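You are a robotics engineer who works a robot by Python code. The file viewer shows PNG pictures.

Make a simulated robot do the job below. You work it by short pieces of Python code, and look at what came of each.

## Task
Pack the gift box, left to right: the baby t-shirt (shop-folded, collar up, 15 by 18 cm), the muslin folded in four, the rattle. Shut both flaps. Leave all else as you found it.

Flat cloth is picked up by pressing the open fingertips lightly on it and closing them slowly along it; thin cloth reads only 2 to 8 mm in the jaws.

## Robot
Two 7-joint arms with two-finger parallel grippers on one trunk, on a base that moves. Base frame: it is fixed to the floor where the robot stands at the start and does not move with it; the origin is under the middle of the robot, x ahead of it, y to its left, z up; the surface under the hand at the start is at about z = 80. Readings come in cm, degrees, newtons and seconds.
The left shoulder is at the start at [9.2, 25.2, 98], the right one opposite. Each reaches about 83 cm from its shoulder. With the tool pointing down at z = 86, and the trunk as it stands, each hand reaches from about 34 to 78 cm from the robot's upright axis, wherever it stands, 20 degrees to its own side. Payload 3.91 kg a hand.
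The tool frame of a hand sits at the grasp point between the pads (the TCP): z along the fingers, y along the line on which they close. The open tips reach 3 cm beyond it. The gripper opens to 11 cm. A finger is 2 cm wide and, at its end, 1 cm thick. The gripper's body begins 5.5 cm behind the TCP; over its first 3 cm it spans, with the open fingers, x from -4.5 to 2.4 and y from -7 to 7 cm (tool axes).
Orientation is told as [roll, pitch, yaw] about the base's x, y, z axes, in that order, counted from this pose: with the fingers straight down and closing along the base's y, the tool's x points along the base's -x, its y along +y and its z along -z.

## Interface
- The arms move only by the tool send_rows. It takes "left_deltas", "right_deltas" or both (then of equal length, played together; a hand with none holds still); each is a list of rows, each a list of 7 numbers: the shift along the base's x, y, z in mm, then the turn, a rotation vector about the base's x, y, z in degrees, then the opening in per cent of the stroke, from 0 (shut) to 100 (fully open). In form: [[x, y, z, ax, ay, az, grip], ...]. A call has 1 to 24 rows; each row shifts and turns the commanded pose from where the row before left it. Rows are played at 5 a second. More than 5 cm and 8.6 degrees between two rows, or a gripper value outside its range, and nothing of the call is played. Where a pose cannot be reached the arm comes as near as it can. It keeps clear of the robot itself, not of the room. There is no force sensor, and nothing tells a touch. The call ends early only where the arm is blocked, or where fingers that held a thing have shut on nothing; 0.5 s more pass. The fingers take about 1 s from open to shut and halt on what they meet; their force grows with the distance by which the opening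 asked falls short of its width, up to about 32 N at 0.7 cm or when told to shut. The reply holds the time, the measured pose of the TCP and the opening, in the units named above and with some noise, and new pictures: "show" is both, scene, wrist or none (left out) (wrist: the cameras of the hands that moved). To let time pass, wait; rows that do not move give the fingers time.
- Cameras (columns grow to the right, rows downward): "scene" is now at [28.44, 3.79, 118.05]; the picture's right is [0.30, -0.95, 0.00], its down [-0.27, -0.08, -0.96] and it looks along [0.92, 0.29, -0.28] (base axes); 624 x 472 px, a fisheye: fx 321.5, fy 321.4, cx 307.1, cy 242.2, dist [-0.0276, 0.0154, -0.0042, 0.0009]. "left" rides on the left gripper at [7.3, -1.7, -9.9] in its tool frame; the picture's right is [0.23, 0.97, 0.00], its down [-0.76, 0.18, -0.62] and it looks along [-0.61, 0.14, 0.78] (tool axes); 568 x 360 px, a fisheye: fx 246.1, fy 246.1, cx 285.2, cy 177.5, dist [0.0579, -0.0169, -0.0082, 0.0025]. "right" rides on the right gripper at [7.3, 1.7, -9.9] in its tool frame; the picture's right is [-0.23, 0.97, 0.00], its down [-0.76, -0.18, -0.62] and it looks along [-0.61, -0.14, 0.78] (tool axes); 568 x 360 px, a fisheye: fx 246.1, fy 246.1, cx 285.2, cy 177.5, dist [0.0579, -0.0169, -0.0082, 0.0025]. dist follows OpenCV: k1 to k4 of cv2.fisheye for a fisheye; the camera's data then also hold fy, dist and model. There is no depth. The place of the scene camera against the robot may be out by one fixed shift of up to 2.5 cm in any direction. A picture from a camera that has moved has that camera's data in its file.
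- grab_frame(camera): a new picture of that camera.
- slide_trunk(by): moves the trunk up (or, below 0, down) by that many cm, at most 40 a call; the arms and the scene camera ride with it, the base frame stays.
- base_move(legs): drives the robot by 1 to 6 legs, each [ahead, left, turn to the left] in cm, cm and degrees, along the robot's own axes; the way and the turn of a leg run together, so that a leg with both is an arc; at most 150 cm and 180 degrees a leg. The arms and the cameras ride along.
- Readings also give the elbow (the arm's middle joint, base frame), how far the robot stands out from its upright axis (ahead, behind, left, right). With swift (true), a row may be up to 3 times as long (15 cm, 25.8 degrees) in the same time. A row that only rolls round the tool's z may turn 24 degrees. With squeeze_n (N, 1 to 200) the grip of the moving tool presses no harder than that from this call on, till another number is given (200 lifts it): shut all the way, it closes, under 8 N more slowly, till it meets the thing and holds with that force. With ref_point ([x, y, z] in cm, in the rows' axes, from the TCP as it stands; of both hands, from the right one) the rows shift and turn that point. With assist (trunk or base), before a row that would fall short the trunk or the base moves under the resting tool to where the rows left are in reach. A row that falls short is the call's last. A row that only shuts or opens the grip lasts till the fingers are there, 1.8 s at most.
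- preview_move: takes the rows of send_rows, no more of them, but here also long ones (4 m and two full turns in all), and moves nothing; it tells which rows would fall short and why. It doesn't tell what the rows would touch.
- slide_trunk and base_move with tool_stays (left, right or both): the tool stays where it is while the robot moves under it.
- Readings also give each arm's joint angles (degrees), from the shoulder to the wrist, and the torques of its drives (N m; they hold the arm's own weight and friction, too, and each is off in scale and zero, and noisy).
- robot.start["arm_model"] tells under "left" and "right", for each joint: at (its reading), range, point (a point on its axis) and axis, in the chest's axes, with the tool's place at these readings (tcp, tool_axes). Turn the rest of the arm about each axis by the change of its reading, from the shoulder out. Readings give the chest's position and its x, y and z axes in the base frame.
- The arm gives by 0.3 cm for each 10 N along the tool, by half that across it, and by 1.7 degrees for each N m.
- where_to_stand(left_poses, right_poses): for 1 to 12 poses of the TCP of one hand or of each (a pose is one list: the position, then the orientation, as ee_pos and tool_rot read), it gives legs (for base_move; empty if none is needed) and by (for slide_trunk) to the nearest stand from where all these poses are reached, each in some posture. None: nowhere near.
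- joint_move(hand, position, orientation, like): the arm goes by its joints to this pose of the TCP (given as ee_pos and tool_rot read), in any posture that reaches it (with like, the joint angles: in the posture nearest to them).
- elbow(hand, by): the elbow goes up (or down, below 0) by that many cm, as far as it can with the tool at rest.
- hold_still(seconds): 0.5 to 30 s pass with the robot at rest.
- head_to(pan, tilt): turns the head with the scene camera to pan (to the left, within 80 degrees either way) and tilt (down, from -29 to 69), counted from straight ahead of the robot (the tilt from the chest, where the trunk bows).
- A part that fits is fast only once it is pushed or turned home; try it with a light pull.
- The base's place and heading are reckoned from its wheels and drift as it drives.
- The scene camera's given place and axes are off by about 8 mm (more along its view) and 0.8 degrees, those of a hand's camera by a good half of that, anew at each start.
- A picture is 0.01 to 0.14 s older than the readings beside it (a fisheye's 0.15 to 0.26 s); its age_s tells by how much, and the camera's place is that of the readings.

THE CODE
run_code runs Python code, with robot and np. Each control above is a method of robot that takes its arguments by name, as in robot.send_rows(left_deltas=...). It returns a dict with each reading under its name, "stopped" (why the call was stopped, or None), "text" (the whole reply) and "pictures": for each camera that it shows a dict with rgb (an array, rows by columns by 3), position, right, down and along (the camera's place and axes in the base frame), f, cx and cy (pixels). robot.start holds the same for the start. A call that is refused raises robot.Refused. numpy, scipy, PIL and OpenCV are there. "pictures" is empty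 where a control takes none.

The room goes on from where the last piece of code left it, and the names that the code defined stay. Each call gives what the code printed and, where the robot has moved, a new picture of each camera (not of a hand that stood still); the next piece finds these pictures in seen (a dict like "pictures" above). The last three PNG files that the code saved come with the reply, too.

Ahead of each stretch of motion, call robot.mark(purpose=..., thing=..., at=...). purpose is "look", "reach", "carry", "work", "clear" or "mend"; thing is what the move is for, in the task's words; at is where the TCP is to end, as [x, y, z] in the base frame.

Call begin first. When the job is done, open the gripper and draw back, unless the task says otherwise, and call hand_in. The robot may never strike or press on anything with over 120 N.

Request:
begin()

```text
The code runs in /workdir/runs/start0.
time: 0.0
left_ee_pos: [42.44, 44.23, 117.48]
left_tool_rot: [-0.1, -0.1, -0.5]
left_gripper_width: 11.0
left_joint angles: [32.0, 140.5, 21.0, 75.6, 138.7, -109.5, 6.2]
left_joint torques: [8.4, 9.48, 4.81, -4.77, -0.05, 0.12, 0.08]
left_elbow: [14.19, 45.6, 124.12]
right_ee_pos: [43.34, 1.01, 112.24]
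right_tool_rot: [0.3, -0.1, -0.3]
right_gripper_width: 11.0
right_joint angles: [163.5, 6.7, -78.8, 75.6, 123.8, -111.0, 79.5]
right_joint torques: [15.51, 3.36, 6.29, -3.29, -0.08, -0.02, -0.04]
right_elbow: [35.58, -26.1, 118.51]
trunk travel left (down, up): [-23.9, 27.5]
robot x, y, heading: [-0.3, 0.38, 0.1]
stands out: [48.0, 32.0, 53.0, 33.0]
chest position: [7.57, -0.01, 99.24]
chest axes: [[0.8008, 0.0, -0.599], [0.0, 1.0, 0.0], [0.599, 0.0, 0.8008]]
head pan, tilt: [17.3, 16.3]
at 0 s; pictures: scene, right, left
```

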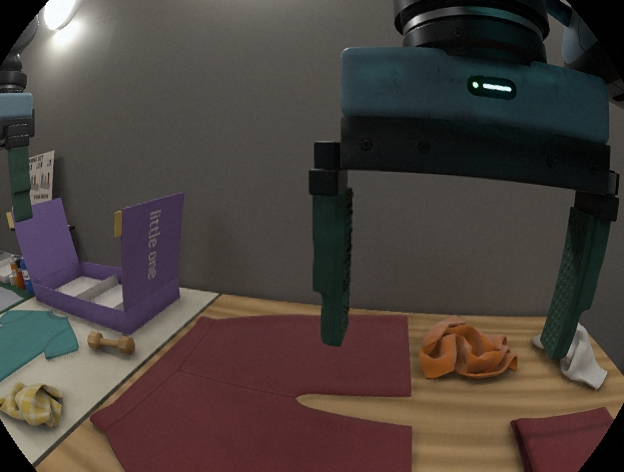

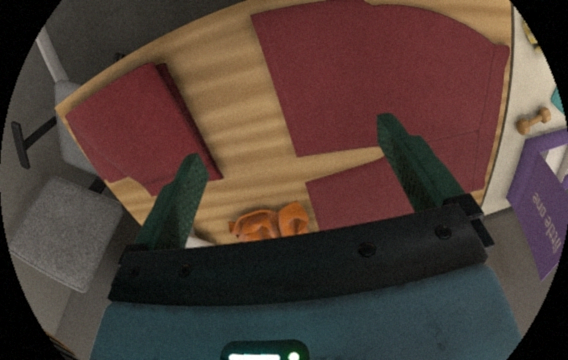

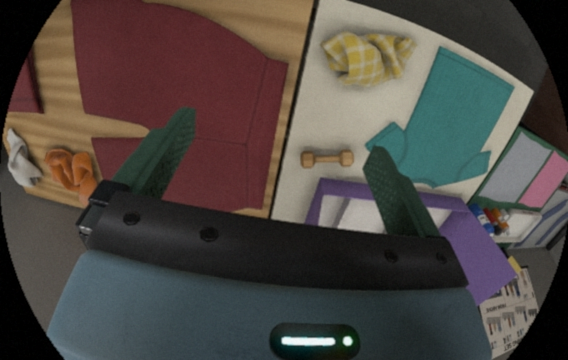

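```python
import cv2, json
from PIL import Image
print(robot.start.keys())
for k,v in robot.start.items():
    if k not in('pictures','text'): print(k, v)
for n,p in robot.start['pictures'].items():
    print(n,{k:v for k,v in p.items() if k!='rgb'})
    Image.fromarray(p['rgb']).resize((p['rgb'].shape[1]*2,p['rgb'].shape[0]*2),Image.LANCZOS).save(f'{n}0.png')
```

```text
dict_keys(['stopped', 'text', 'time', 'left_ee_pos', 'left_tool_rot', 'left_gripper_width', 'left_joint angles', 'left_joint torques', 'left_elbow', 'right_ee_pos', 'right_tool_rot', 'right_gripper_width', 'right_joint angles', 'right_joint torques', 'right_elbow', 'trunk travel left (down, up)', 'robot x, y, heading', 'stands out', 'chest position', 'chest axes', 'head pan, tilt', 'pictures', 'arm_model'])
stopped None
time 0.0
left_ee_pos [42.44, 44.23, 117.48]
left_tool_rot [-0.1, -0.1, -0.5]
left_gripper_width 11.0
left_joint angles [32.0, 140.5, 21.0, 75.6, 138.7, -109.5, 6.2]
left_joint torques [8.4, 9.48, 4.81, -4.77, -0.05, 0.12, 0.08]
left_elbow [14.19, 45.6, 124.12]
right_ee_pos [43.34, 1.01, 112.24]
right_tool_rot [0.3, -0.1, -0.3]
right_gripper_width 11.0
right_joint angles [163.5, 6.7, -78.8, 75.6, 123.8, -111.0, 79.5]
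right_joint torques [15.51, 3.36, 6.29, -3.29, -0.08, -0.02, -0.04]
right_elbow [35.58, -26.1, 118.51]
trunk travel left (down, up) [-23.9, 27.5]
robot x, y, heading [-0.3, 0.38, 0.1]
stands out [48.0, 32.0, 53.0, 33.0]
chest position [7.57, -0.01, 99.24]
chest axes [[0.8008, 0.0, -0.599], [0.0, 1.0, 0.0], [0.599, 0.0, 0.8008]]
head pan, tilt [17.3, 16.3]
arm_model {'left': {'at': [31.96, 140.45, 21.02, 75.62, 138.74, -109.5, 6.24], 'range': [[-66.0, 170.0], [-23.0, 147.0], [-147.0, 147.0], [2.0, 144.0], [-164.0, 164.0], [-115.0, 115.0], [-172.0, 172.0]], 'point': [[2.0, 18.2, 0.0], [2.0, 25.2, 0.0], [-2.08, 31.56, 6.53], [-9.57, 45.56, 23.83], [-5.87, 46.54, 33.37], [5.59, 44.24, 50.69], [8.89, 44.23, 46.28]], 'axis': [[0.0, -1.0, 0.0], [0.8484, 0.0, 0.5294], [0.4082, -0.6367, -0.6542], [0.619, 0.7198, -0.3143], [-0.5486, 0.1099, -0.8288], [-0.0947, -0.9931, -0.069], [-0.5999, 0.0016, 0.8001]], 'slides': [False, False, False, False, False, False, False], 'tcp': [16.99, 44.21, 35.48], 'tool_axes': [[-0.8, 0.0085, -0.5999], [0.0077, 1.0, 0.0038], [0.5999, -0.0016, -0.8001]]}, 'right': {'at': [163.48, 6.67, -78.75, 75.59, 123.79, -111.04, 79.47], 'range': [[-66.0, 170.0], [-23.0, 147.0], [-147.0, 147.0], [2.0, 144.0], [-164.0, 164.0], [-115.0, 115.0], [-172.0, 172.0]], 'point': [[2.0, -18.2, 0.0], [2.0, -25.2, 0.0], [4.82, -26.36, 9.51], [10.93, -26.14, 32.18], [11.09, -18.22, 38.73], [9.43, 0.89, 47.01], [12.73, 0.92, 42.61]], 'axis': [[0.0, -1.0, 0.0], [0.9587, 0.0, -0.2843], [0.2823, -0.1162, 0.9523], [-0.9468, -0.1937, 0.2571], [-0.0795, 0.9146, 0.3964], [0.7858, -0.1872, 0.5895], [0.601, 0.0061, -0.7992]], 'slides': [False, False, False, False, False, False, False], 'tcp': [20.85, 1.0, 31.82], 'tool_axes': [[-0.7992, 0.0046, -0.601], [0.0, 1.0, 0.0076], [0.601, 0.0061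, -0.7992]]}}
scene {'position': array([ 28.44,   3.79, 118.05]), 'right': array([ 0.2971, -0.9548,  0.    ]), 'down': array([-0.2685, -0.0836, -0.9596]), 'along': array([ 0.9163,  0.2851, -0.2812]), 'f': 321.5, 'cx': 307.1, 'cy': 242.2, 'fy': 321.4, 'dist': array([-0.0276,  0.0154, -0.0042,  0.0009]), 'model': 'fisheye', 'age_s': 0.183}
right {'position': array([ 35.89,   2.71, 122.08]), 'right': array([0.2313, 0.9729, 0.006 ]), 'down': array([ 0.7597, -0.1844,  0.6237]), 'along': array([ 0.6079, -0.1396, -0.7816]), 'f': 246.1, 'cx': 285.2, 'cy': 177.5, 'fy': 246.1, 'dist': array([ 0.0579, -0.0169, -0.0082,  0.0025]), 'model': 'fisheye', 'age_s': 0.194}
left {'position': array([ 35.11,  42.64, 127.35]), 'right': array([-0.2195,  0.9756, -0.002 ]), 'down': array([0.7625, 0.1728, 0.6234]), 'along': array([ 0.6085,  0.1353, -0.7819]), 'f': 246.1, 'cx': 285.2, 'cy': 177.5, 'fy': 246.1, 'dist': array([ 0.0579, -0.0169, -0.0082,  0.0025]), 'model': 'fisheye', 'age_s': 0.2}
at 0 s; pictures: scene0.png, right0.png, left0.png
```

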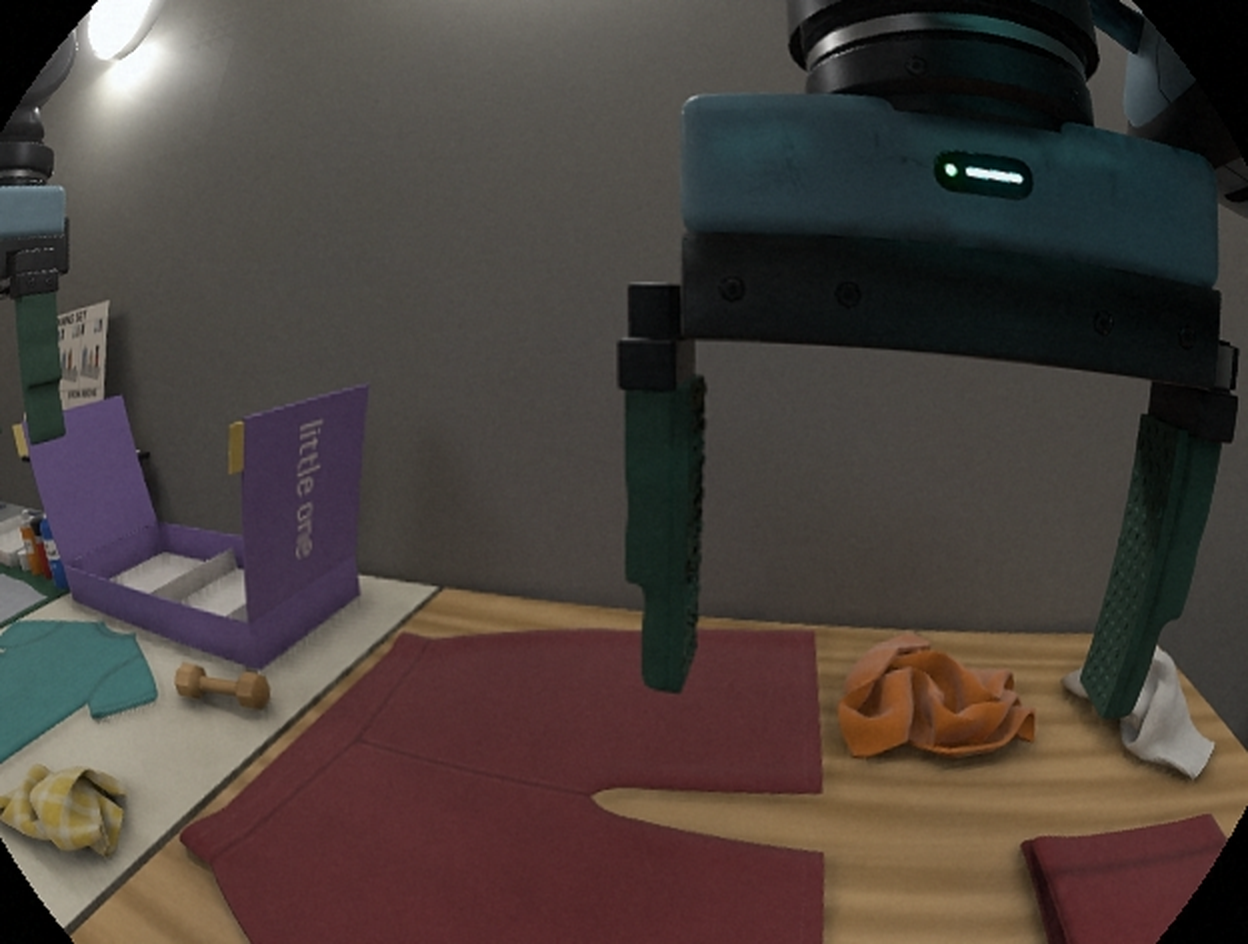

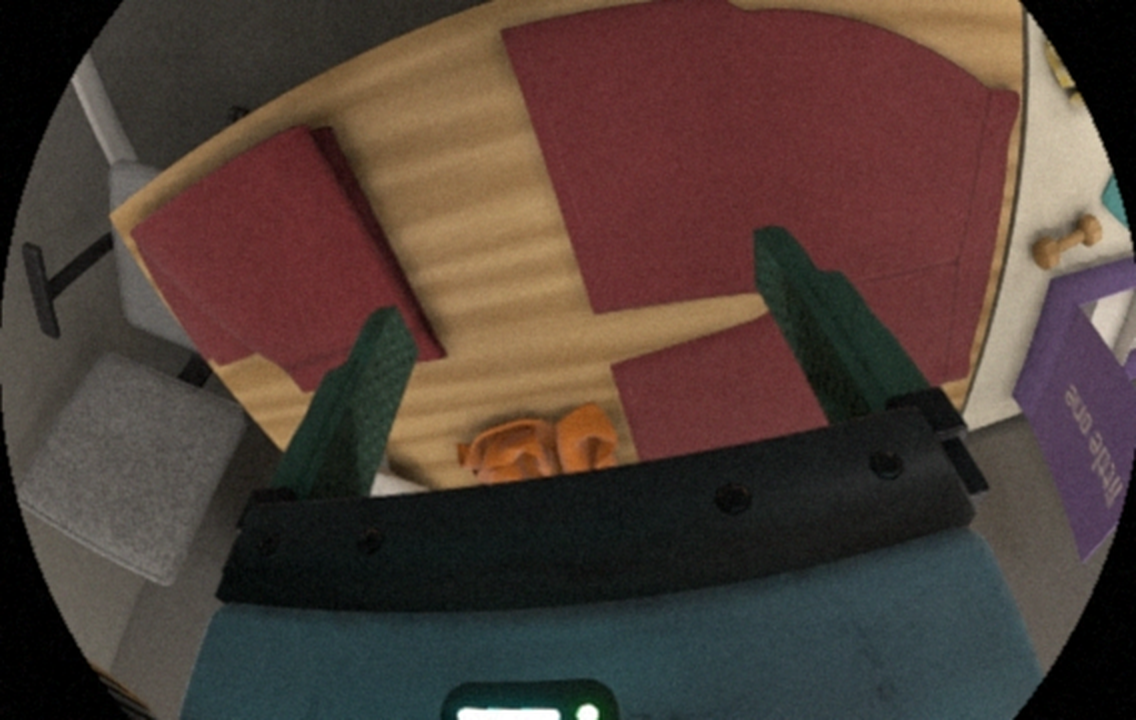

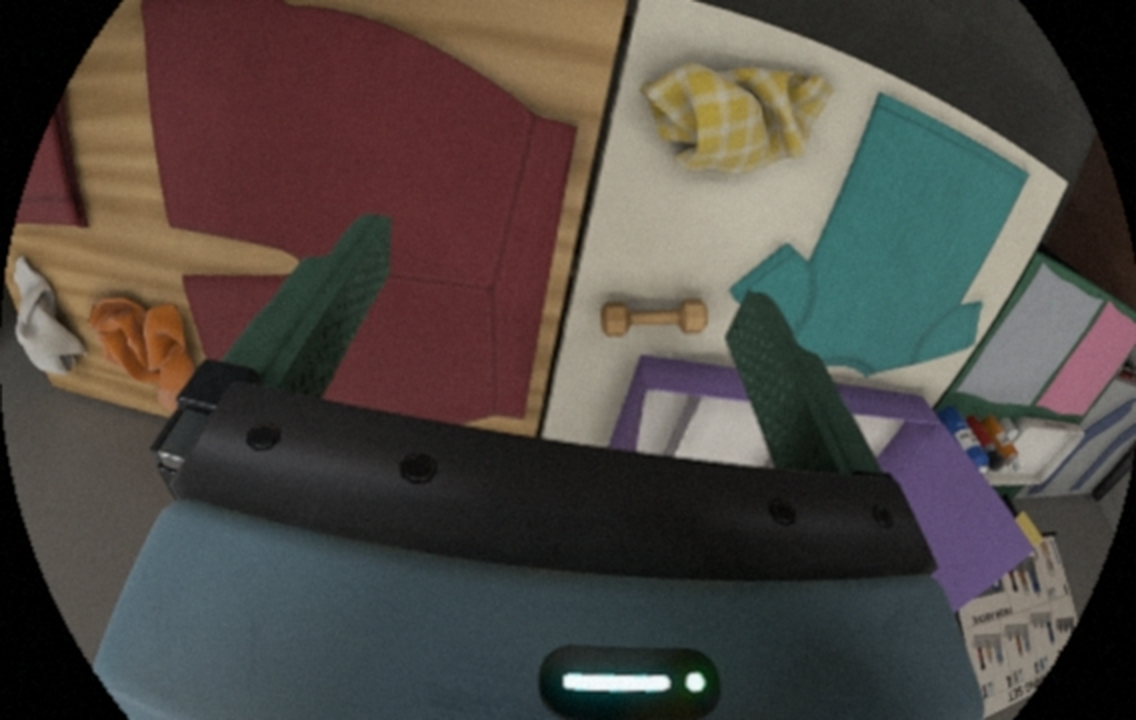

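```python
def proj(p,P):
    P=np.asarray(P,float); d=P-np.asarray(p['position'])
    x=d@p['right']; y=d@p['down']; z=d@p['along']
    r=np.hypot(x,y); th=np.arctan2(r,z); k=p['dist']
    thd=th*(1+k[0]*th**2+k[1]*th**4+k[2]*th**6+k[3]*th**8)
    s=thd/np.maximum(r,1e-9)
    return np.stack([p['cx']+p['f']*x*s,p['cy']+p.get('fy',p['f'])*y*s],-1),th
def ray(p,u,v):
    a=(u-p['cx'])/p['f']; b=(v-p['cy'])/p.get('fy',p['f']); thd=np.hypot(a,b); th=thd; k=p['dist']
    for i in range(20):
        f=th*(1+k[0]*th**2+k[1]*th**4+k[2]*th**6+k[3]*th**8)-thd
        df=1+3*k[0]*th**2+5*k[1]*th**4+7*k[2]*th**6+9*k[3]*th**8
        th-=f/df
    s=np.sin(th)/max(thd,1e-9)
    return a*s*np.asarray(p['right'])+b*s*np.asarray(p['down'])+np.cos(th)*np.asarray(p['along'])
def hit(p,u,v,z=80):
    r=ray(p,u,v); o=np.asarray(p['position']); return o+r*(z-o[2])/r[2]
def tri(obs):
    A=np.zeros((3,3)); b=np.zeros(3)
    for p,u,v in obs:
        r=ray(p,u,v); M=np.eye(3)-np.outer(r,r); A+=M; b+=M@np.asarray(p['position'])
    X=np.linalg.solve(A,b)
    res=[np.linalg.norm(np.cross(X-p['position'],ray(p,u,v))) for p,u,v in obs]
    return X.round(2),np.round(res,2)
def top(p,name,xr=(20,100),yr=(20,110),z=80,s=12,grid=5,marks=None):
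    xs=np.arange(xr[1],xr[0],-1/s); ys=np.arange(yr[1],yr[0],-1/s)
    X,Y=np.meshgrid(xs,ys,indexing='ij')
    uv,th=proj(p,np.stack([X,Y,np.full_like(X,z)],-1))
    im=cv2.remap(p['rgb'],uv[...,0].astype('f4'),uv[...,1].astype('f4'),cv2.INTER_CUBIC)
    im[th>1.45]=0
    raw=im.copy()
    if grid:
        ov=im.copy()
        for x in range(int(np.ceil(xr[0]/grid)*grid),int(xr[1])+1,grid):
            r=int(round((xr[1]-x)*s)); cv2.line(ov,(0,r),(im.shape[1],r),(255,255,255) if x%10 else (255,60,60),1)
        for y in range(int(np.ceil(yr[0]/grid)*grid),int(yr[1])+1,grid):
            c=int(round((yr[1]-y)*s)); cv2.line(ov,(c,0),(c,im.shape[0]),(255,255,255) if y%10 else (255,60,60),1)
        im=cv2.addWeighted(im,0.7,ov,0.3,0)
        for x in range(int(np.ceil(xr[0]/grid)*grid),int(xr[1])+1,grid):
            r=int(round((xr[1]-x)*s)); cv2.putText(im,str(x),(2,r-2),0,0.45,(255,255,0),1)
        for y in range(int(np.ceil(yr[0]/grid)*grid),int(yr[1])+1,grid):
            c=int(round((yr[1]-y)*s)); cv2.putText(im,str(y),(c+2,12),0,0.45,(255,255,0),1)
    if marks is not None:
        for m in marks:
            cv2.drawMarker(im,(int(round((yr[1]-m[1])*s)),int(round((xr[1]-m[0])*s))),(255,0,255),cv2.MARKER_CROSS,12,1)
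    if name: Image.fromarray(im).save(name)
    return raw
def big(p,name,box=None,k=2,gam=1.0,ticks=True):
    im=p['rgb']
    if box is None: box=(0,0,im.shape[1],im.shape[0])
    c=im[box[1]:box[3],box[0]:box[2]]
    c=cv2.resize(c,None,fx=k,fy=k,interpolation=cv2.INTER_CUBIC)
    if gam!=1: c=(255*(c/255.)**gam).astype('u1')
    if ticks:
        st=20 if k>=3 else 50
        for u in range((box[0]//st+1)*st,box[2],st):
            x=int((u-box[0]+0.5)*k); cv2.line(c,(x,0),(x,8),(255,255,0),1); cv2.putText(c,str(u),(x+2,18),0,0.4,(255,255,0),1)
        for v in range((box[1]//st+1)*st,box[3],st):
            y=int((v-box[1]+0.5)*k); cv2.line(c,(0,y),(8,y),(255,255,0),1); cv2.putText(c,str(v),(10,y+4),0,0.4,(255,255,0),1)
    Image.fromarray(c).save(name)
S0=robot.start['pictures']
top(S0['left'],'a.png',xr=(20,110),yr=(20,120),s=10)
top(S0['scene'],'b.png',xr=(20,110),yr=(20,120),s=10)
```

```text
at 0 s; pictures: a.png, b.png
```

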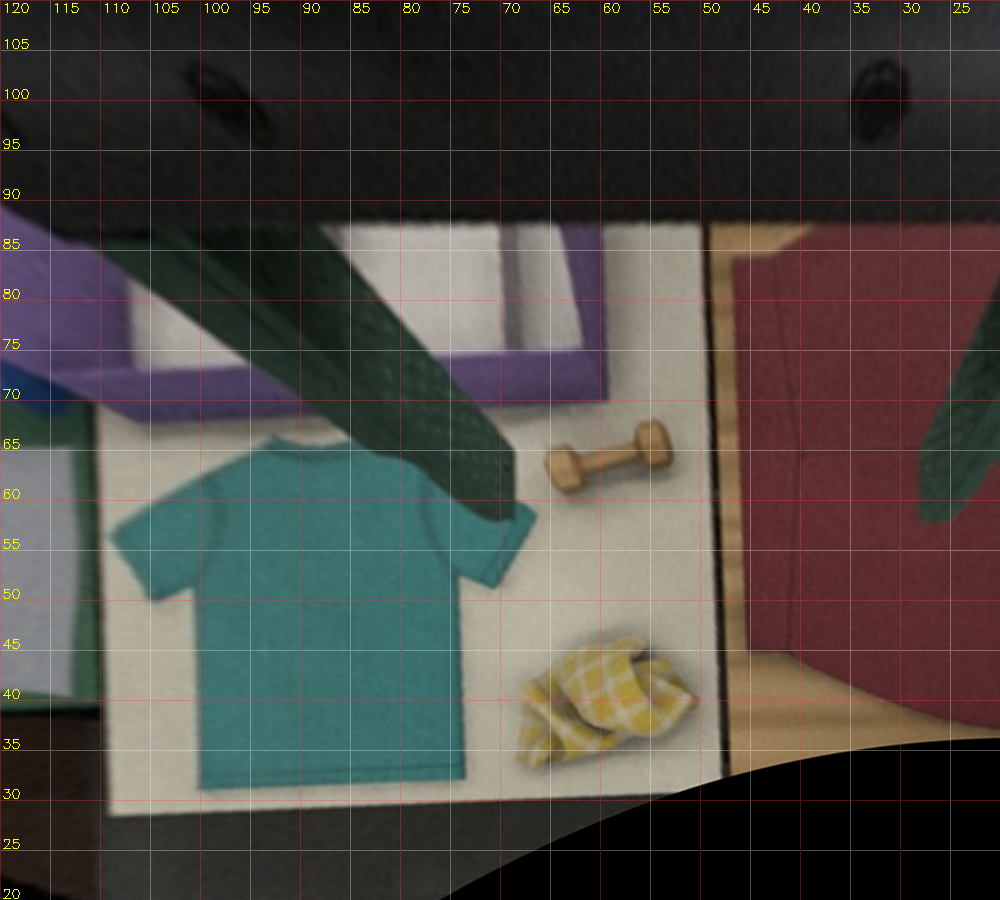

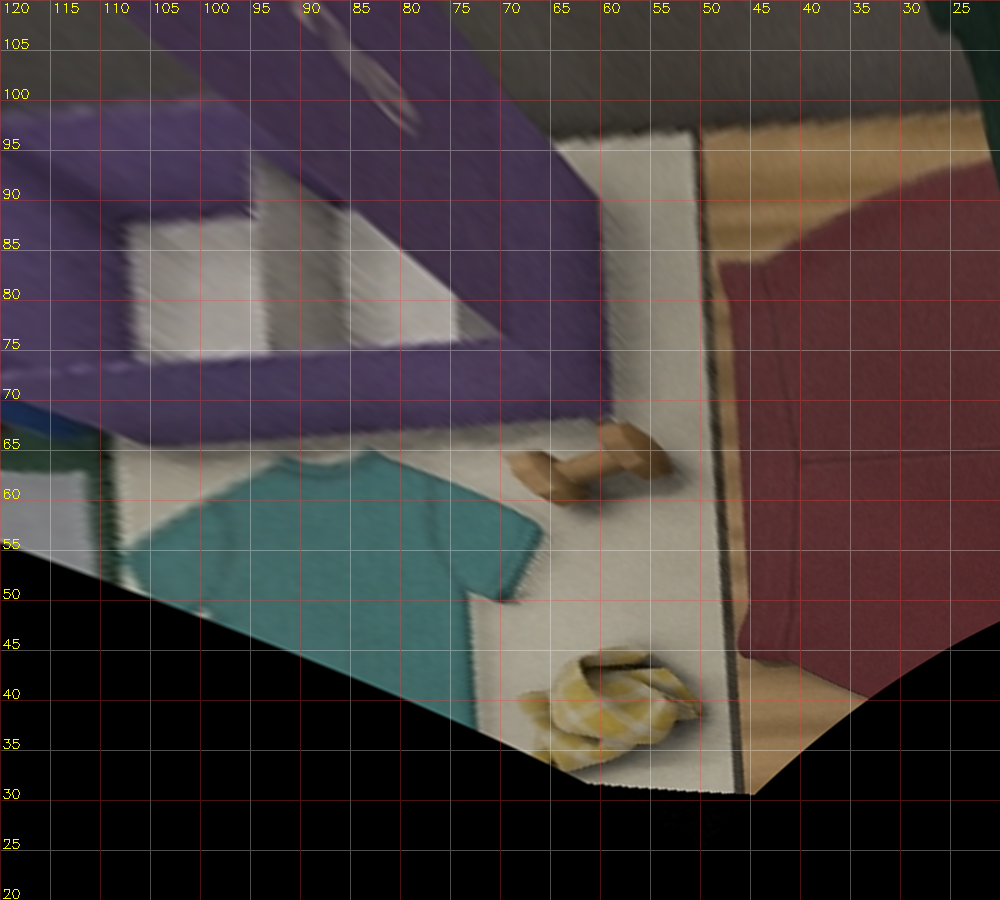

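```python
robot.mark(purpose="look",thing="the gift box and the way to its table",at=[42.4,44.2,117.5])
r=robot.head_to(pan=70,tilt=42)
def st(r):
    for k in r:
        if k not in('text','pictures'): print(k,':',r[k])
st(r)
S1=r['pictures']['scene']; print({k:v for k,v in S1.items() if k!='rgb'})
big(S1,'a.png',gam=0.7)
```

```text
stopped : None
time : 1.2
left_ee_pos : [42.44, 44.22, 117.49]
left_tool_rot : [-0.1, -0.1, -0.5]
left_gripper_width : 11.0
left_joint angles : [32.0, 140.5, 21.0, 75.6, 138.7, -109.5, 6.2]
left_joint torques : [8.36, 9.47, 4.94, -4.59, -0.05, 0.08, 0.04]
left_elbow : [14.19, 45.6, 124.12]
right_ee_pos : [43.34, 1.01, 112.24]
right_tool_rot : [0.3, -0.1, -0.3]
right_gripper_width : 11.0
right_joint angles : [163.5, 6.7, -78.8, 75.6, 123.8, -111.0, 79.5]
right_joint torques : [15.6, 3.39, 6.24, -3.24, -0.08, -0.02, -0.03]
right_elbow : [35.58, -26.1, 118.51]
trunk travel left (down, up) : [-23.9, 27.5]
robot x, y, heading : [-0.3, 0.38, 0.1]
stands out : [48.0, 32.0, 53.0, 33.0]
chest position : [7.57, -0.01, 99.24]
chest axes : [[0.8008, 0.0, -0.599], [0.0, 1.0, 0.0], [0.599, 0.0, 0.8008]]
head pan, tilt : [32.5, 23.7]
cut short : leg 1
{'position': array([ 26.8 ,   6.72, 116.42]), 'right': array([ 0.5376, -0.8432,  0.    ]), 'down': array([-0.339 , -0.2162, -0.9156]), 'along': array([ 0.772 ,  0.4922, -0.4021]), 'f': 321.5, 'cx': 307.1, 'cy': 242.2, 'fy': 321.4, 'dist': array([-0.0276,  0.0154, -0.0042,  0.0009]), 'model': 'fisheye', 'age_s': 0.193}
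at 1 s; pictures: scene, a.png
```

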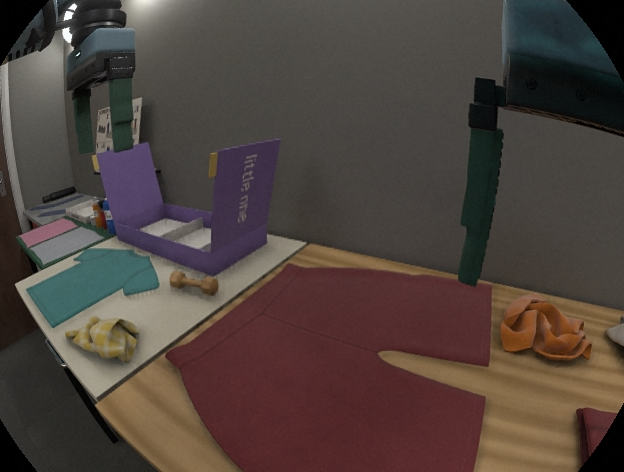

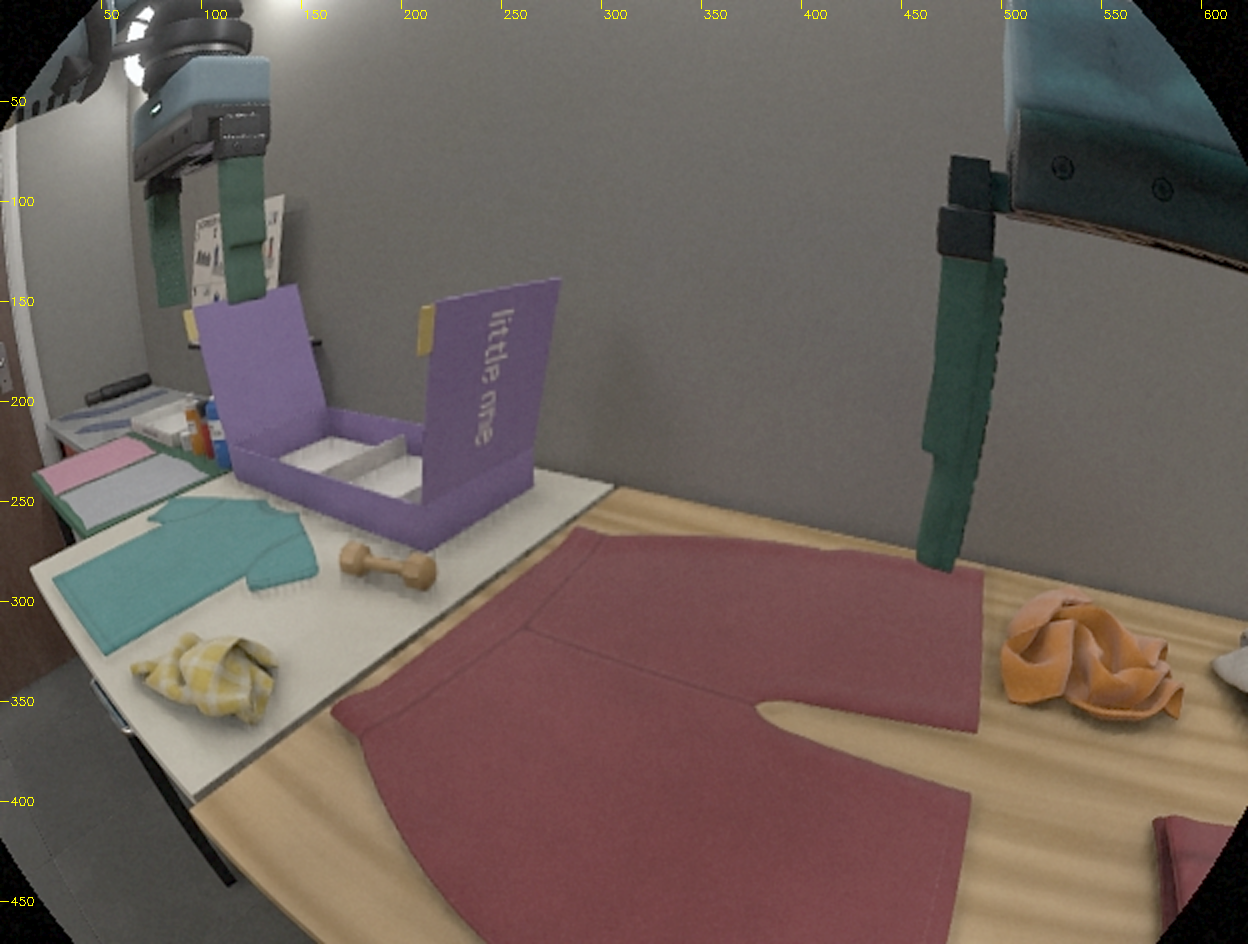

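```python
print(r['text']); print(robot.start['text'])
```

```text
time: 1.2
left_ee_pos: [42.44, 44.22, 117.49]
left_tool_rot: [-0.1, -0.1, -0.5]
left_gripper_width: 11.0
left_joint angles: [32.0, 140.5, 21.0, 75.6, 138.7, -109.5, 6.2]
left_joint torques: [8.36, 9.47, 4.94, -4.59, -0.05, 0.08, 0.04]
left_elbow: [14.19, 45.6, 124.12]
right_ee_pos: [43.34, 1.01, 112.24]
right_tool_rot: [0.3, -0.1, -0.3]
right_gripper_width: 11.0
right_joint angles: [163.5, 6.7, -78.8, 75.6, 123.8, -111.0, 79.5]
right_joint torques: [15.6, 3.39, 6.24, -3.24, -0.08, -0.02, -0.03]
right_elbow: [35.58, -26.1, 118.51]
trunk travel left (down, up): [-23.9, 27.5]
robot x, y, heading: [-0.3, 0.38, 0.1]
stands out: [48.0, 32.0, 53.0, 33.0]
chest position: [7.57, -0.01, 99.24]
chest axes: [[0.8008, 0.0, -0.599], [0.0, 1.0, 0.0], [0.599, 0.0, 0.8008]]
head pan, tilt: [32.5, 23.7]
cut short: leg 1
time: 0.0
left_ee_pos: [42.44, 44.23, 117.48]
left_tool_rot: [-0.1, -0.1, -0.5]
left_gripper_width: 11.0
left_joint angles: [32.0, 140.5, 21.0, 75.6, 138.7, -109.5, 6.2]
left_joint torques: [8.4, 9.48, 4.81, -4.77, -0.05, 0.12, 0.08]
left_elbow: [14.19, 45.6, 124.12]
right_ee_pos: [43.34, 1.01, 112.24]
right_tool_rot: [0.3, -0.1, -0.3]
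right_gripper_width: 11.0
right_joint angles: [163.5, 6.7, -78.8, 75.6, 123.8, -111.0, 79.5]
right_joint torques: [15.51, 3.36, 6.29, -3.29, -0.08, -0.02, -0.04]
right_elbow: [35.58, -26.1, 118.51]
trunk travel left (down, up): [-23.9, 27.5]
robot x, y, heading: [-0.3, 0.38, 0.1]
stands out: [48.0, 32.0, 53.0, 33.0]
chest position: [7.57, -0.01, 99.24]
chest axes: [[0.8008, 0.0, -0.599], [0.0, 1.0, 0.0], [0.599, 0.0, 0.8008]]
head pan, tilt: [17.3, 16.3]
at 1 s; pictures: none, as the robot has not moved
```

```python
from scipy.spatial.transform import Rotation as Rot, Slerp
R0=np.diag([-1.,1,-1])
def Rm(rpy): return Rot.from_euler('xyz',rpy,degrees=True)   # turn from the fingers-down pose
state={'r':r}
cmd={}
def sync(r,hands=('left','right')):
    for h in hands:
        g=cmd[h]['g'] if h in cmd else 100
        cmd[h]={'p':np.array(r[h+'_ee_pos'],float),'R':Rm(r[h+'_tool_rot']),'g':g}
sync(r)
def brief(r):
    print('t',r['time'],'stopped',r['stopped'],{k:r[k] for k in r if k in('cut short','robot x, y, heading','head pan, tilt','chest position')})
    for h in('left','right'):
        print(' ',h,r[h+'_ee_pos'],r[h+'_tool_rot'],'w',r[h+'_gripper_width'],'q',r[h+'_joint angles'],'elb',r[h+'_elbow'])
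    known=set(robot.start.keys())|{'cut short'}
    for k in r:
        if k not in known: print('  *',k,r[k])
def rows_from(h,wps):
    # wps: list of (pos, Rotation, grip) one per row
    p=cmd[h]['p'].copy(); R=cmd[h]['R']; rows=[]
    for (P,Q,g) in wps:
        P=np.array(P,float)
        rows.append([*((P-p)*10).tolist(),*(Q*R.inv()).as_rotvec(degrees=True).tolist(),float(np.clip(g,0,100))]); p=P; R=Q
    return rows
def seg(a,b,n,ease=False):
    out=[]; sl=Slerp([0,1],Rot.concatenate([a[1],b[1]]))
    for i in range(1,n+1):
        t=i/n
        if ease: t=0.5*t+0.5*(3*t*t-2*t**3)
        out.append((np.array(a[0],float)*(1-t)+np.array(b[0],float)*t,sl(t),a[2]*(1-t)+b[2]*t))
    return out
def cur(h): return (cmd[h]['p'].copy(),cmd[h]['R'],cmd[h]['g'])
def path(h,keys,start=None):
    # keys: (pos, rpy or Rotation or None, grip or None, nrows)
    a=start or cur(h); out=[]
    for (P,Q,g,n) in keys:
        b=(a[0] if P is None else np.array(P,float), a[1] if Q is None else (Q if isinstance(Q,Rot) else Rm(Q)), a[2] if g is None else g)
        out+=seg(a,b,n); a=b
    return out
def play(L=None,Rr=None,preview=False,show='none',**kw):
    W={h:w for h,w in(('left',L),('right',Rr)) if w}
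    n=max(len(w) for w in W.values())
    for h in W: W[h]=list(W[h])+[W[h][-1]]*(n-len(W[h]))
    rows={h:rows_from(h,W[h]) for h in W}
    if preview:
        res=robot.preview_move(**{h+'_deltas':rows[h][:24] for h in W}); return res
    for i in range(0,n,24):
        res=robot.send_rows(**{h+'_deltas':rows[h][i:i+24] for h in W},show=show,**kw)
        j=min(i+24,n)-1
        for h in W: cmd[h]={'p':np.array(W[h][j][0],float),'R':W[h][j][1],'g':W[h][j][2]}
        state['r']=res
        bad=res['stopped'] or any(np.linalg.norm(np.array(res[h+'_ee_pos'])-cmd[h]['p'])>1.5 for h in W)
        if bad:
            print('!! STOP',res['text']); sync(res,tuple(W)); break
    brief(res); return res
robot.mark(purpose="look",thing="the way to the gift box's table",at=[42,-22,110])
r=play(Rr=path('right',[([42,-22,110],[0,0,0],100,6)]))
r=robot.head_to(pan=72,tilt=45); brief(r)
S2=r['pictures']['scene']; big(S2,'a.png',gam=0.6)
print(hit(S1,115,441,0))
```

```text
!! STOP time: 2.0
left_ee_pos: [42.44, 44.26, 117.48]
left_tool_rot: [-0.1, -0.1, -0.5]
left_gripper_width: 11.0
left_joint angles: [32.0, 140.4, 21.0, 75.6, 138.7, -109.5, 6.2]
left_joint torques: [8.52, 10.12, 4.82, -4.37, -0.13, 0.07, 0.04]
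left_elbow: [14.19, 45.6, 124.12]
right_ee_pos: [42.89, -6.26, 111.52]
right_tool_rot: [0.4, -0.2, -0.2]
right_gripper_width: 11.0
right_joint angles: [161.3, 18.9, -76.7, 87.6, 124.3, -112.5, 80.0]
right_joint torques: [15.81, 1.01, 6.04, -3.45, -0.01, -0.12, -0.03]
right_elbow: [35.48, -33.19, 117.01]
right hand out of reach, approached as far as the arm can: row 2 (row 2: the arm would meet the robot's body; short by 0.4 cm and 0.0 degrees)
right joints allow a turn about the tool's z of: [90.0, 0.0]
trunk travel left (down, up): [-23.9, 27.5]
robot x, y, heading: [-0.3, 0.39, 0.1]
stands out: [47.0, 32.0, 53.0, 40.0]
chest position: [7.57, 0.02, 99.24]
chest axes: [[0.8008, -0.0001, -0.599], [-0.0001, 1.0, -0.0003], [0.599, 0.0003, 0.8008]]
head pan, tilt: [32.5, 23.7]
t 2.0 stopped None {'robot x, y, heading': [-0.3, 0.39, 0.1], 'chest position': [7.57, 0.02, 99.24], 'head pan, tilt': [32.5, 23.7]}
  left [42.44, 44.26, 117.48] [-0.1, -0.1, -0.5] w 11.0 q [32.0, 140.4, 21.0, 75.6, 138.7, -109.5, 6.2] elb [14.19, 45.6, 124.12]
  right [42.89, -6.26, 111.52] [0.4, -0.2, -0.2] w 11.0 q [161.3, 18.9, -76.7, 87.6, 124.3, -112.5, 80.0] elb [35.48, -33.19, 117.01]
  * right hand out of reach, approached as far as the arm can row 2 (row 2: the arm would meet the robot's body; short by 0.4 cm and 0.0 degrees)
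  * right joints allow a turn about the tool's z of [90.0, 0.0]
t 3.0 stopped None {'robot x, y, heading': [-0.3, 0.38, 0.1], 'chest position': [7.57, 0.0, 99.24], 'head pan, tilt': [32.5, 23.7], 'cut short': 'leg 1'}
  left [42.44, 44.23, 117.49] [-0.1, -0.1, -0.5] w 11.0 q [32.0, 140.5, 21.0, 75.6, 138.7, -109.5, 6.2] elb [14.19, 45.6, 124.12]
  right [42.9, -6.28, 111.53] [0.3, -0.2, -0.3] w 11.0 q [161.3, 18.8, -76.8, 87.5, 124.3, -112.5, 80.0] elb [35.48, -33.19, 117.01]
[ 30.47740123 105.32650817   0.        ]
at 3 s; pictures: scene, right, a.png
```

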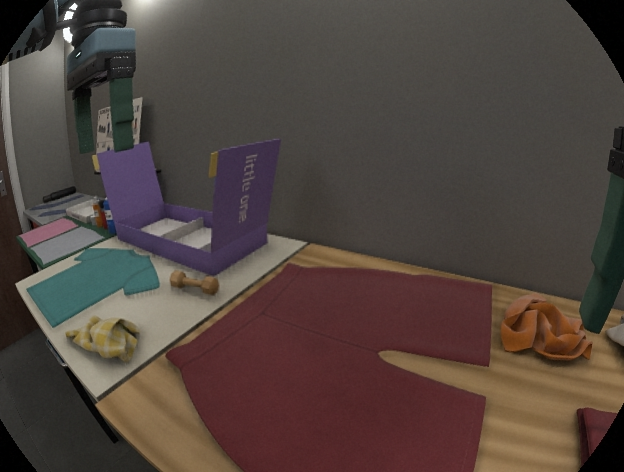

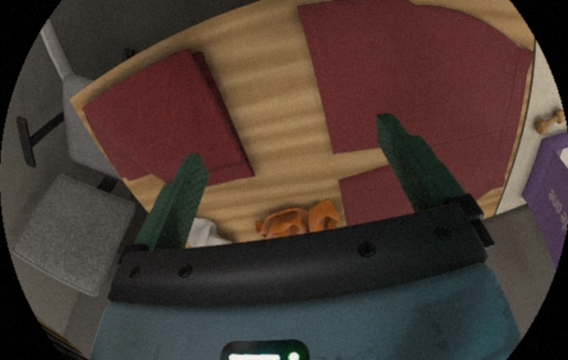

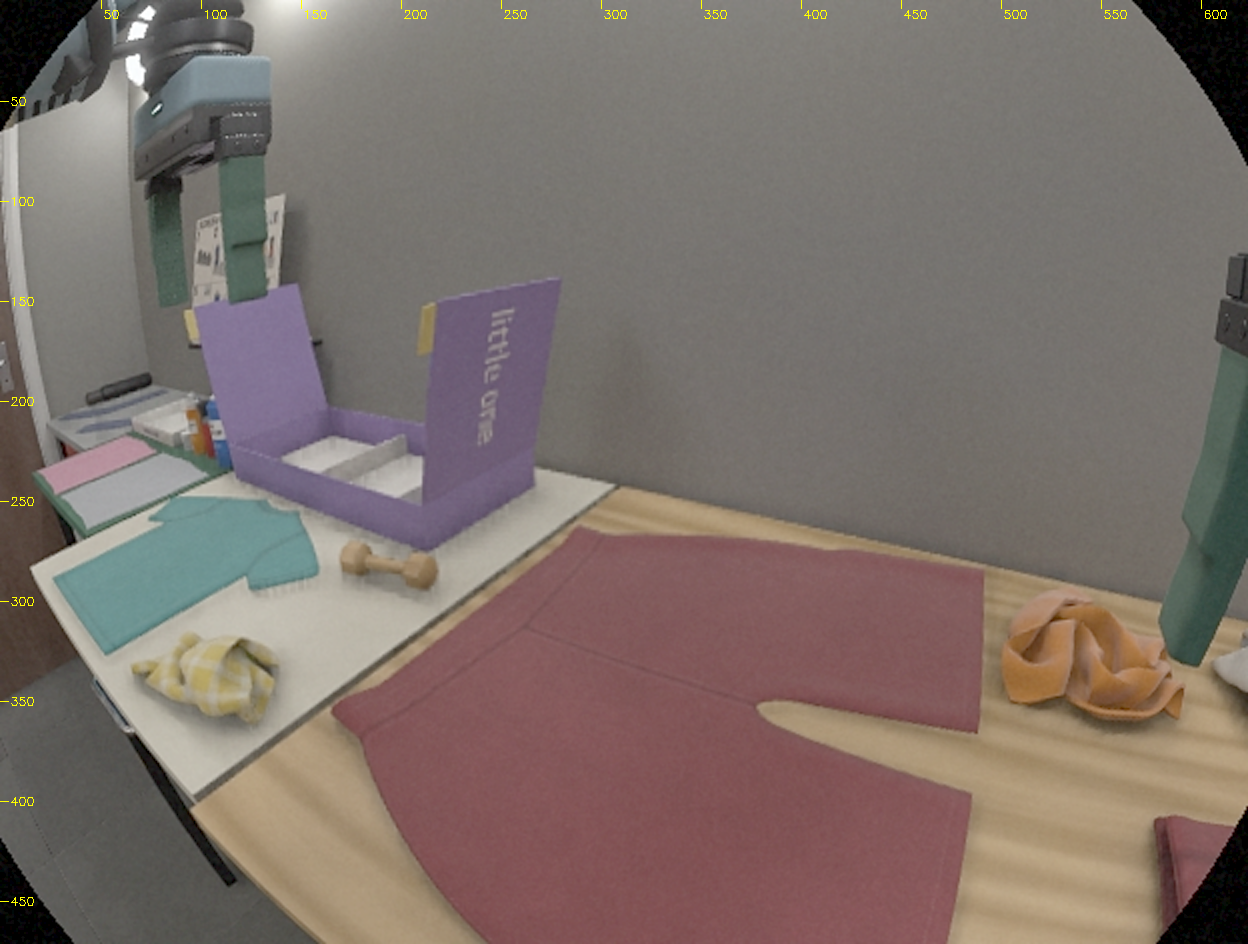

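```python
def pv(L=None,Rr=None):
    res=play(L,Rr,preview=True); print(res['text'])
pv(Rr=path('right',[([50,-10,108],[0,0,0],100,3),([50,-24,104],[0,0,0],100,4)]))
pv(L=path('left',[([50,36,106],[0,0,0],100,4),([50,28,104],[0,0,0],100,3)]))
print(robot.where_to_stand(left_poses=[[33,100,83,0,0,0],[58,106,83,0,0,0],[79,98,84,0,0,0]],right_poses=[[33,75,83,0,0,0],[58,70,83,0,0,0],[79,64,84,0,0,0]])['text'])
print(robot.where_to_stand(left_poses=[[33,100,83,0,0,0],[58,106,83,0,0,0]],right_poses=[[33,75,83,0,0,0],[58,70,83,0,0,0]])['text'])
print(robot.where_to_stand(left_poses=[[79,98,84,0,0,0]],right_poses=[[79,64,84,0,0,0]])['text'])
```

```text
every row is in reach
every row is in reach
legs: None
by: None
legs: [[7.5, 67.5, 0.0], [0.0, 0.0, 15.0]]
by: 10.0
legs: None
by: None
at 3 s; pictures: scene
```

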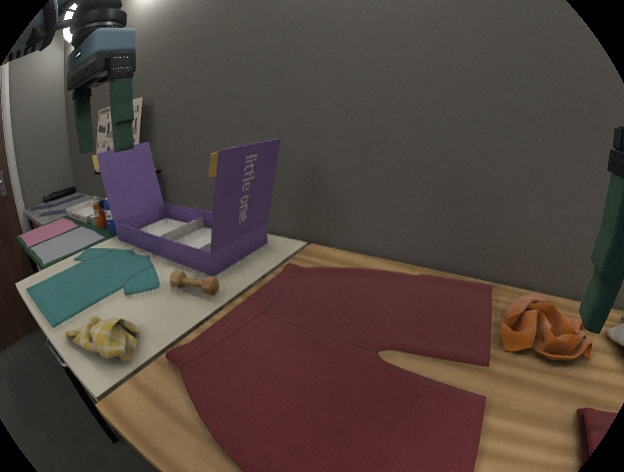

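```python
robot.mark(purpose="look",thing="the way to the gift box's table",at=[50,-28,102])
Rp=path('right',[([50,-10,108],[0,0,0],100,3),([50,-28,102],[0,0,0],100,4)])
Lp=path('left',[([50,34,103],[0,0,0],100,7)])
res=play(Lp,Rp,preview=True); print(res['text'])
if 'every row' in res['text']:
    r=play(Lp,Rp)
    r=robot.slide_trunk(by=18,tool_stays='both'); brief(r); print(r['chest axes'],r['stands out'],r['trunk travel left (down, up)'])
    r=robot.head_to(pan=72,tilt=50); brief(r); sync(r)
    S2=r['pictures']['scene']; big(S2,'a.png',gam=0.6); print(S2['position'])
```

```text
every row is in reach
t 4.9 stopped None {'robot x, y, heading': [-0.31, 0.39, 0.1], 'chest position': [7.6, 0.08, 99.16], 'head pan, tilt': [32.5, 23.7]}
  left [49.96, 34.06, 102.97] [0.1, 0.0, 0.1] w 11.0 q [12.0, 136.4, 37.4, 93.9, 131.0, -90.2, 29.2] elb [22.0, 46.9, 120.0]
  right [49.98, -28.0, 102.05] [-0.1, 0.1, -0.2] w 11.0 q [150.2, 49.3, -81.5, 96.9, 109.7, -113.6, 53.1] elb [31.0, -48.5, 107.89]
  * left joints allow a turn about the tool's z of [210.0, -150.0]
  * right joints allow a turn about the tool's z of [120.0, -220.0]
t 8.2 stopped None {'robot x, y, heading': [-0.3, 0.38, 0.1], 'chest position': [4.08, -0.0, 116.42], 'head pan, tilt': [32.5, 23.7]}
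  left [50.0, 33.98, 102.87] [0.2, 0.1, 0.2] w 11.0 q [-16.1, 136.3, 30.2, 100.9, 121.3, -66.4, 32.5] elb [24.31, 47.12, 132.8]
  right [50.0, -28.04, 101.91] [-0.3, 0.1, 0.2] w 11.0 q [125.8, 52.4, -95.3, 103.1, 97.1, -92.0, 50.3] elb [28.22, -49.69, 119.6]
[[0.9069, 0.0, -0.4213], [0.0, 1.0, 0.0], [0.4213, 0.0, 0.9069]] [55.0, 28.0, 55.0, 57.0] [-41.9, 9.5]
t 9.7 stopped None {'robot x, y, heading': [-0.3, 0.38, 0.1], 'chest position': [4.08, -0.01, 116.42], 'head pan, tilt': [72.0, 50.0]}
  left [50.0, 33.98, 102.96] [0.2, 0.0, 0.2] w 11.0 q [-16.0, 136.3, 30.2, 101.0, 121.3, -66.4, 32.5] elb [24.31, 47.12, 132.8]
  right [49.98, -28.03, 102.01] [-0.3, 0.1, 0.2] w 11.0 q [125.9, 52.4, -95.3, 103.1, 97.2, -92.1, 50.3] elb [28.22, -49.69, 119.6]
[ 13.63   9.5  129.95]
at 10 s; pictures: scene, right, left, a.png
```

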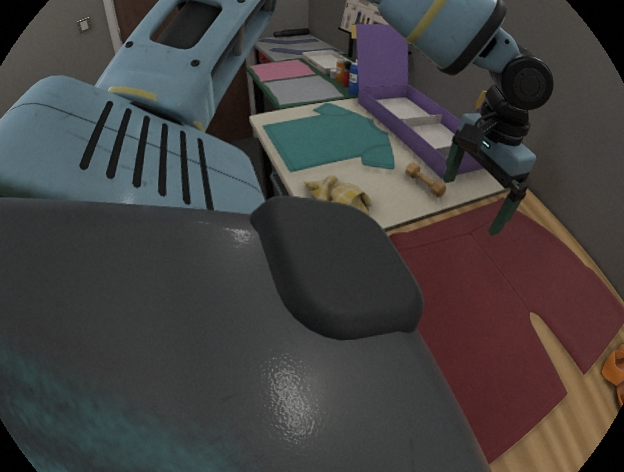

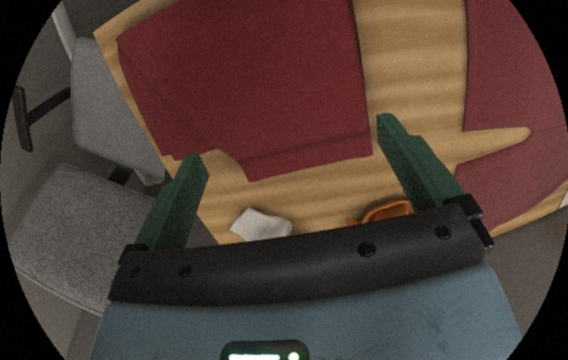

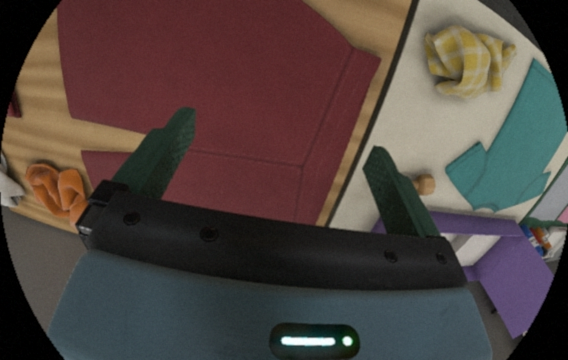

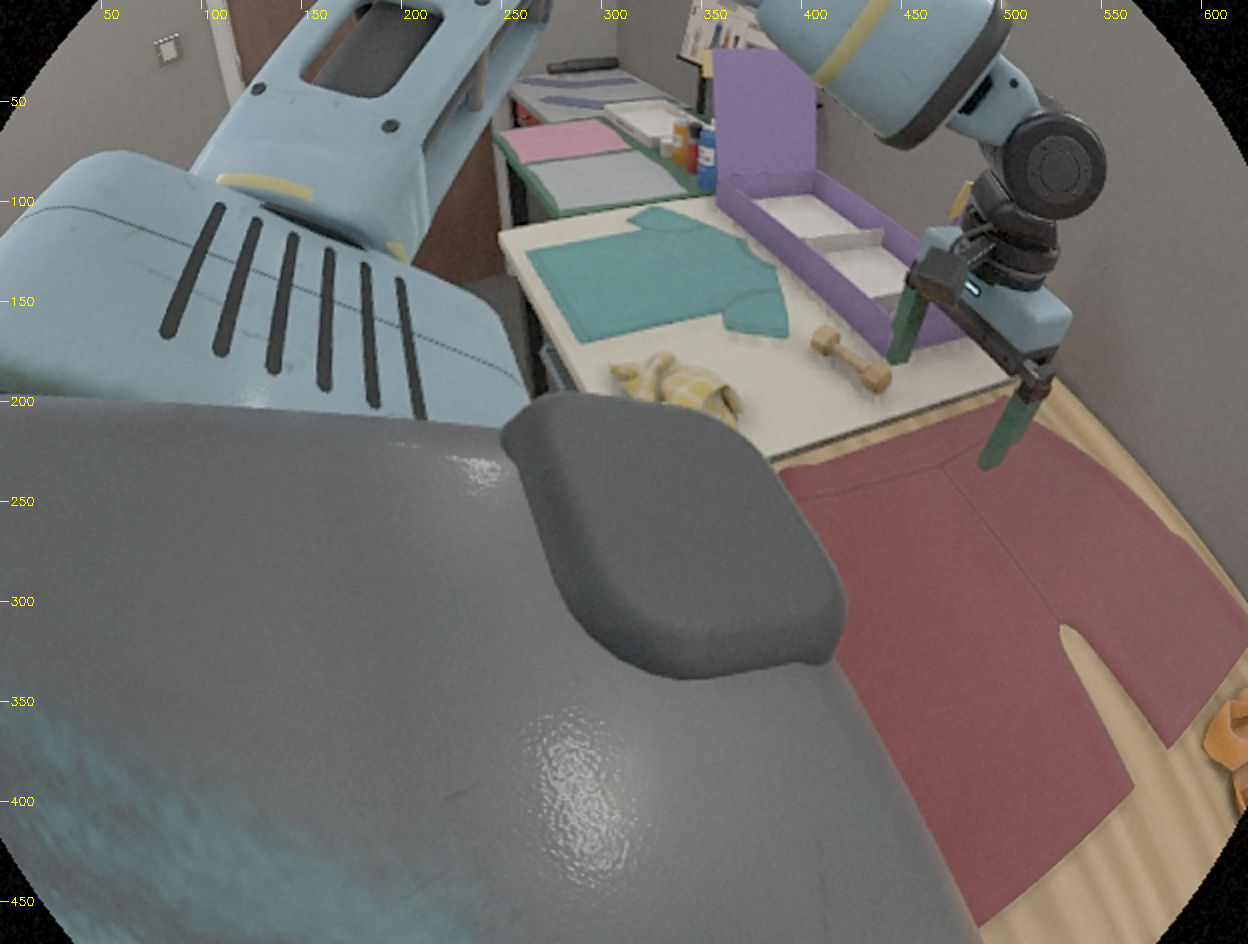

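```python
robot.mark(purpose="reach",thing="the baby t-shirt",at=[46,118,103])
r=robot.base_move(legs=[[-4,84,0]]); brief(r)
r=robot.head_to(pan=0,tilt=48); brief(r); sync(r)
S3=r['pictures']['scene']; big(S3,'a.png',gam=0.8); print(S3['position'])
top(S3,'b.png',xr=(22,100),yr=(40,120),s=13)
```

```text
t 17.6 stopped None {'robot x, y, heading': [-4.09, 84.32, -0.4], 'chest position': [-0.1, 84.12, 116.43], 'head pan, tilt': [72.0, 50.0]}
  left [45.92, 117.94, 103.0] [0.2, 0.0, 0.0] w 11.0 q [-16.0, 136.3, 30.2, 101.0, 121.3, -66.4, 32.5] elb [20.31, 131.21, 132.91]
  right [45.7, 55.92, 102.04] [-0.3, 0.0, 0.0] w 11.0 q [125.9, 52.4, -95.3, 103.1, 97.2, -92.1, 50.3] elb [23.9, 34.29, 119.59]
t 19.5 stopped None {'robot x, y, heading': [-4.08, 84.34, -0.4], 'chest position': [-0.07, 84.15, 116.43], 'head pan, tilt': [0.1, 47.9]}
  left [45.95, 117.97, 102.98] [0.2, 0.0, 0.0] w 11.0 q [-16.0, 136.3, 30.2, 101.0, 121.3, -66.4, 32.5] elb [20.31, 131.21, 132.91]
  right [45.73, 55.95, 102.02] [-0.3, 0.1, 0.0] w 11.0 q [125.9, 52.4, -95.3, 103.1, 97.2, -92.1, 50.3] elb [23.9, 34.29, 119.59]
[ 16.65  84.11 130.31]
at 19 s; pictures: scene, right, left, a.png, b.png
```

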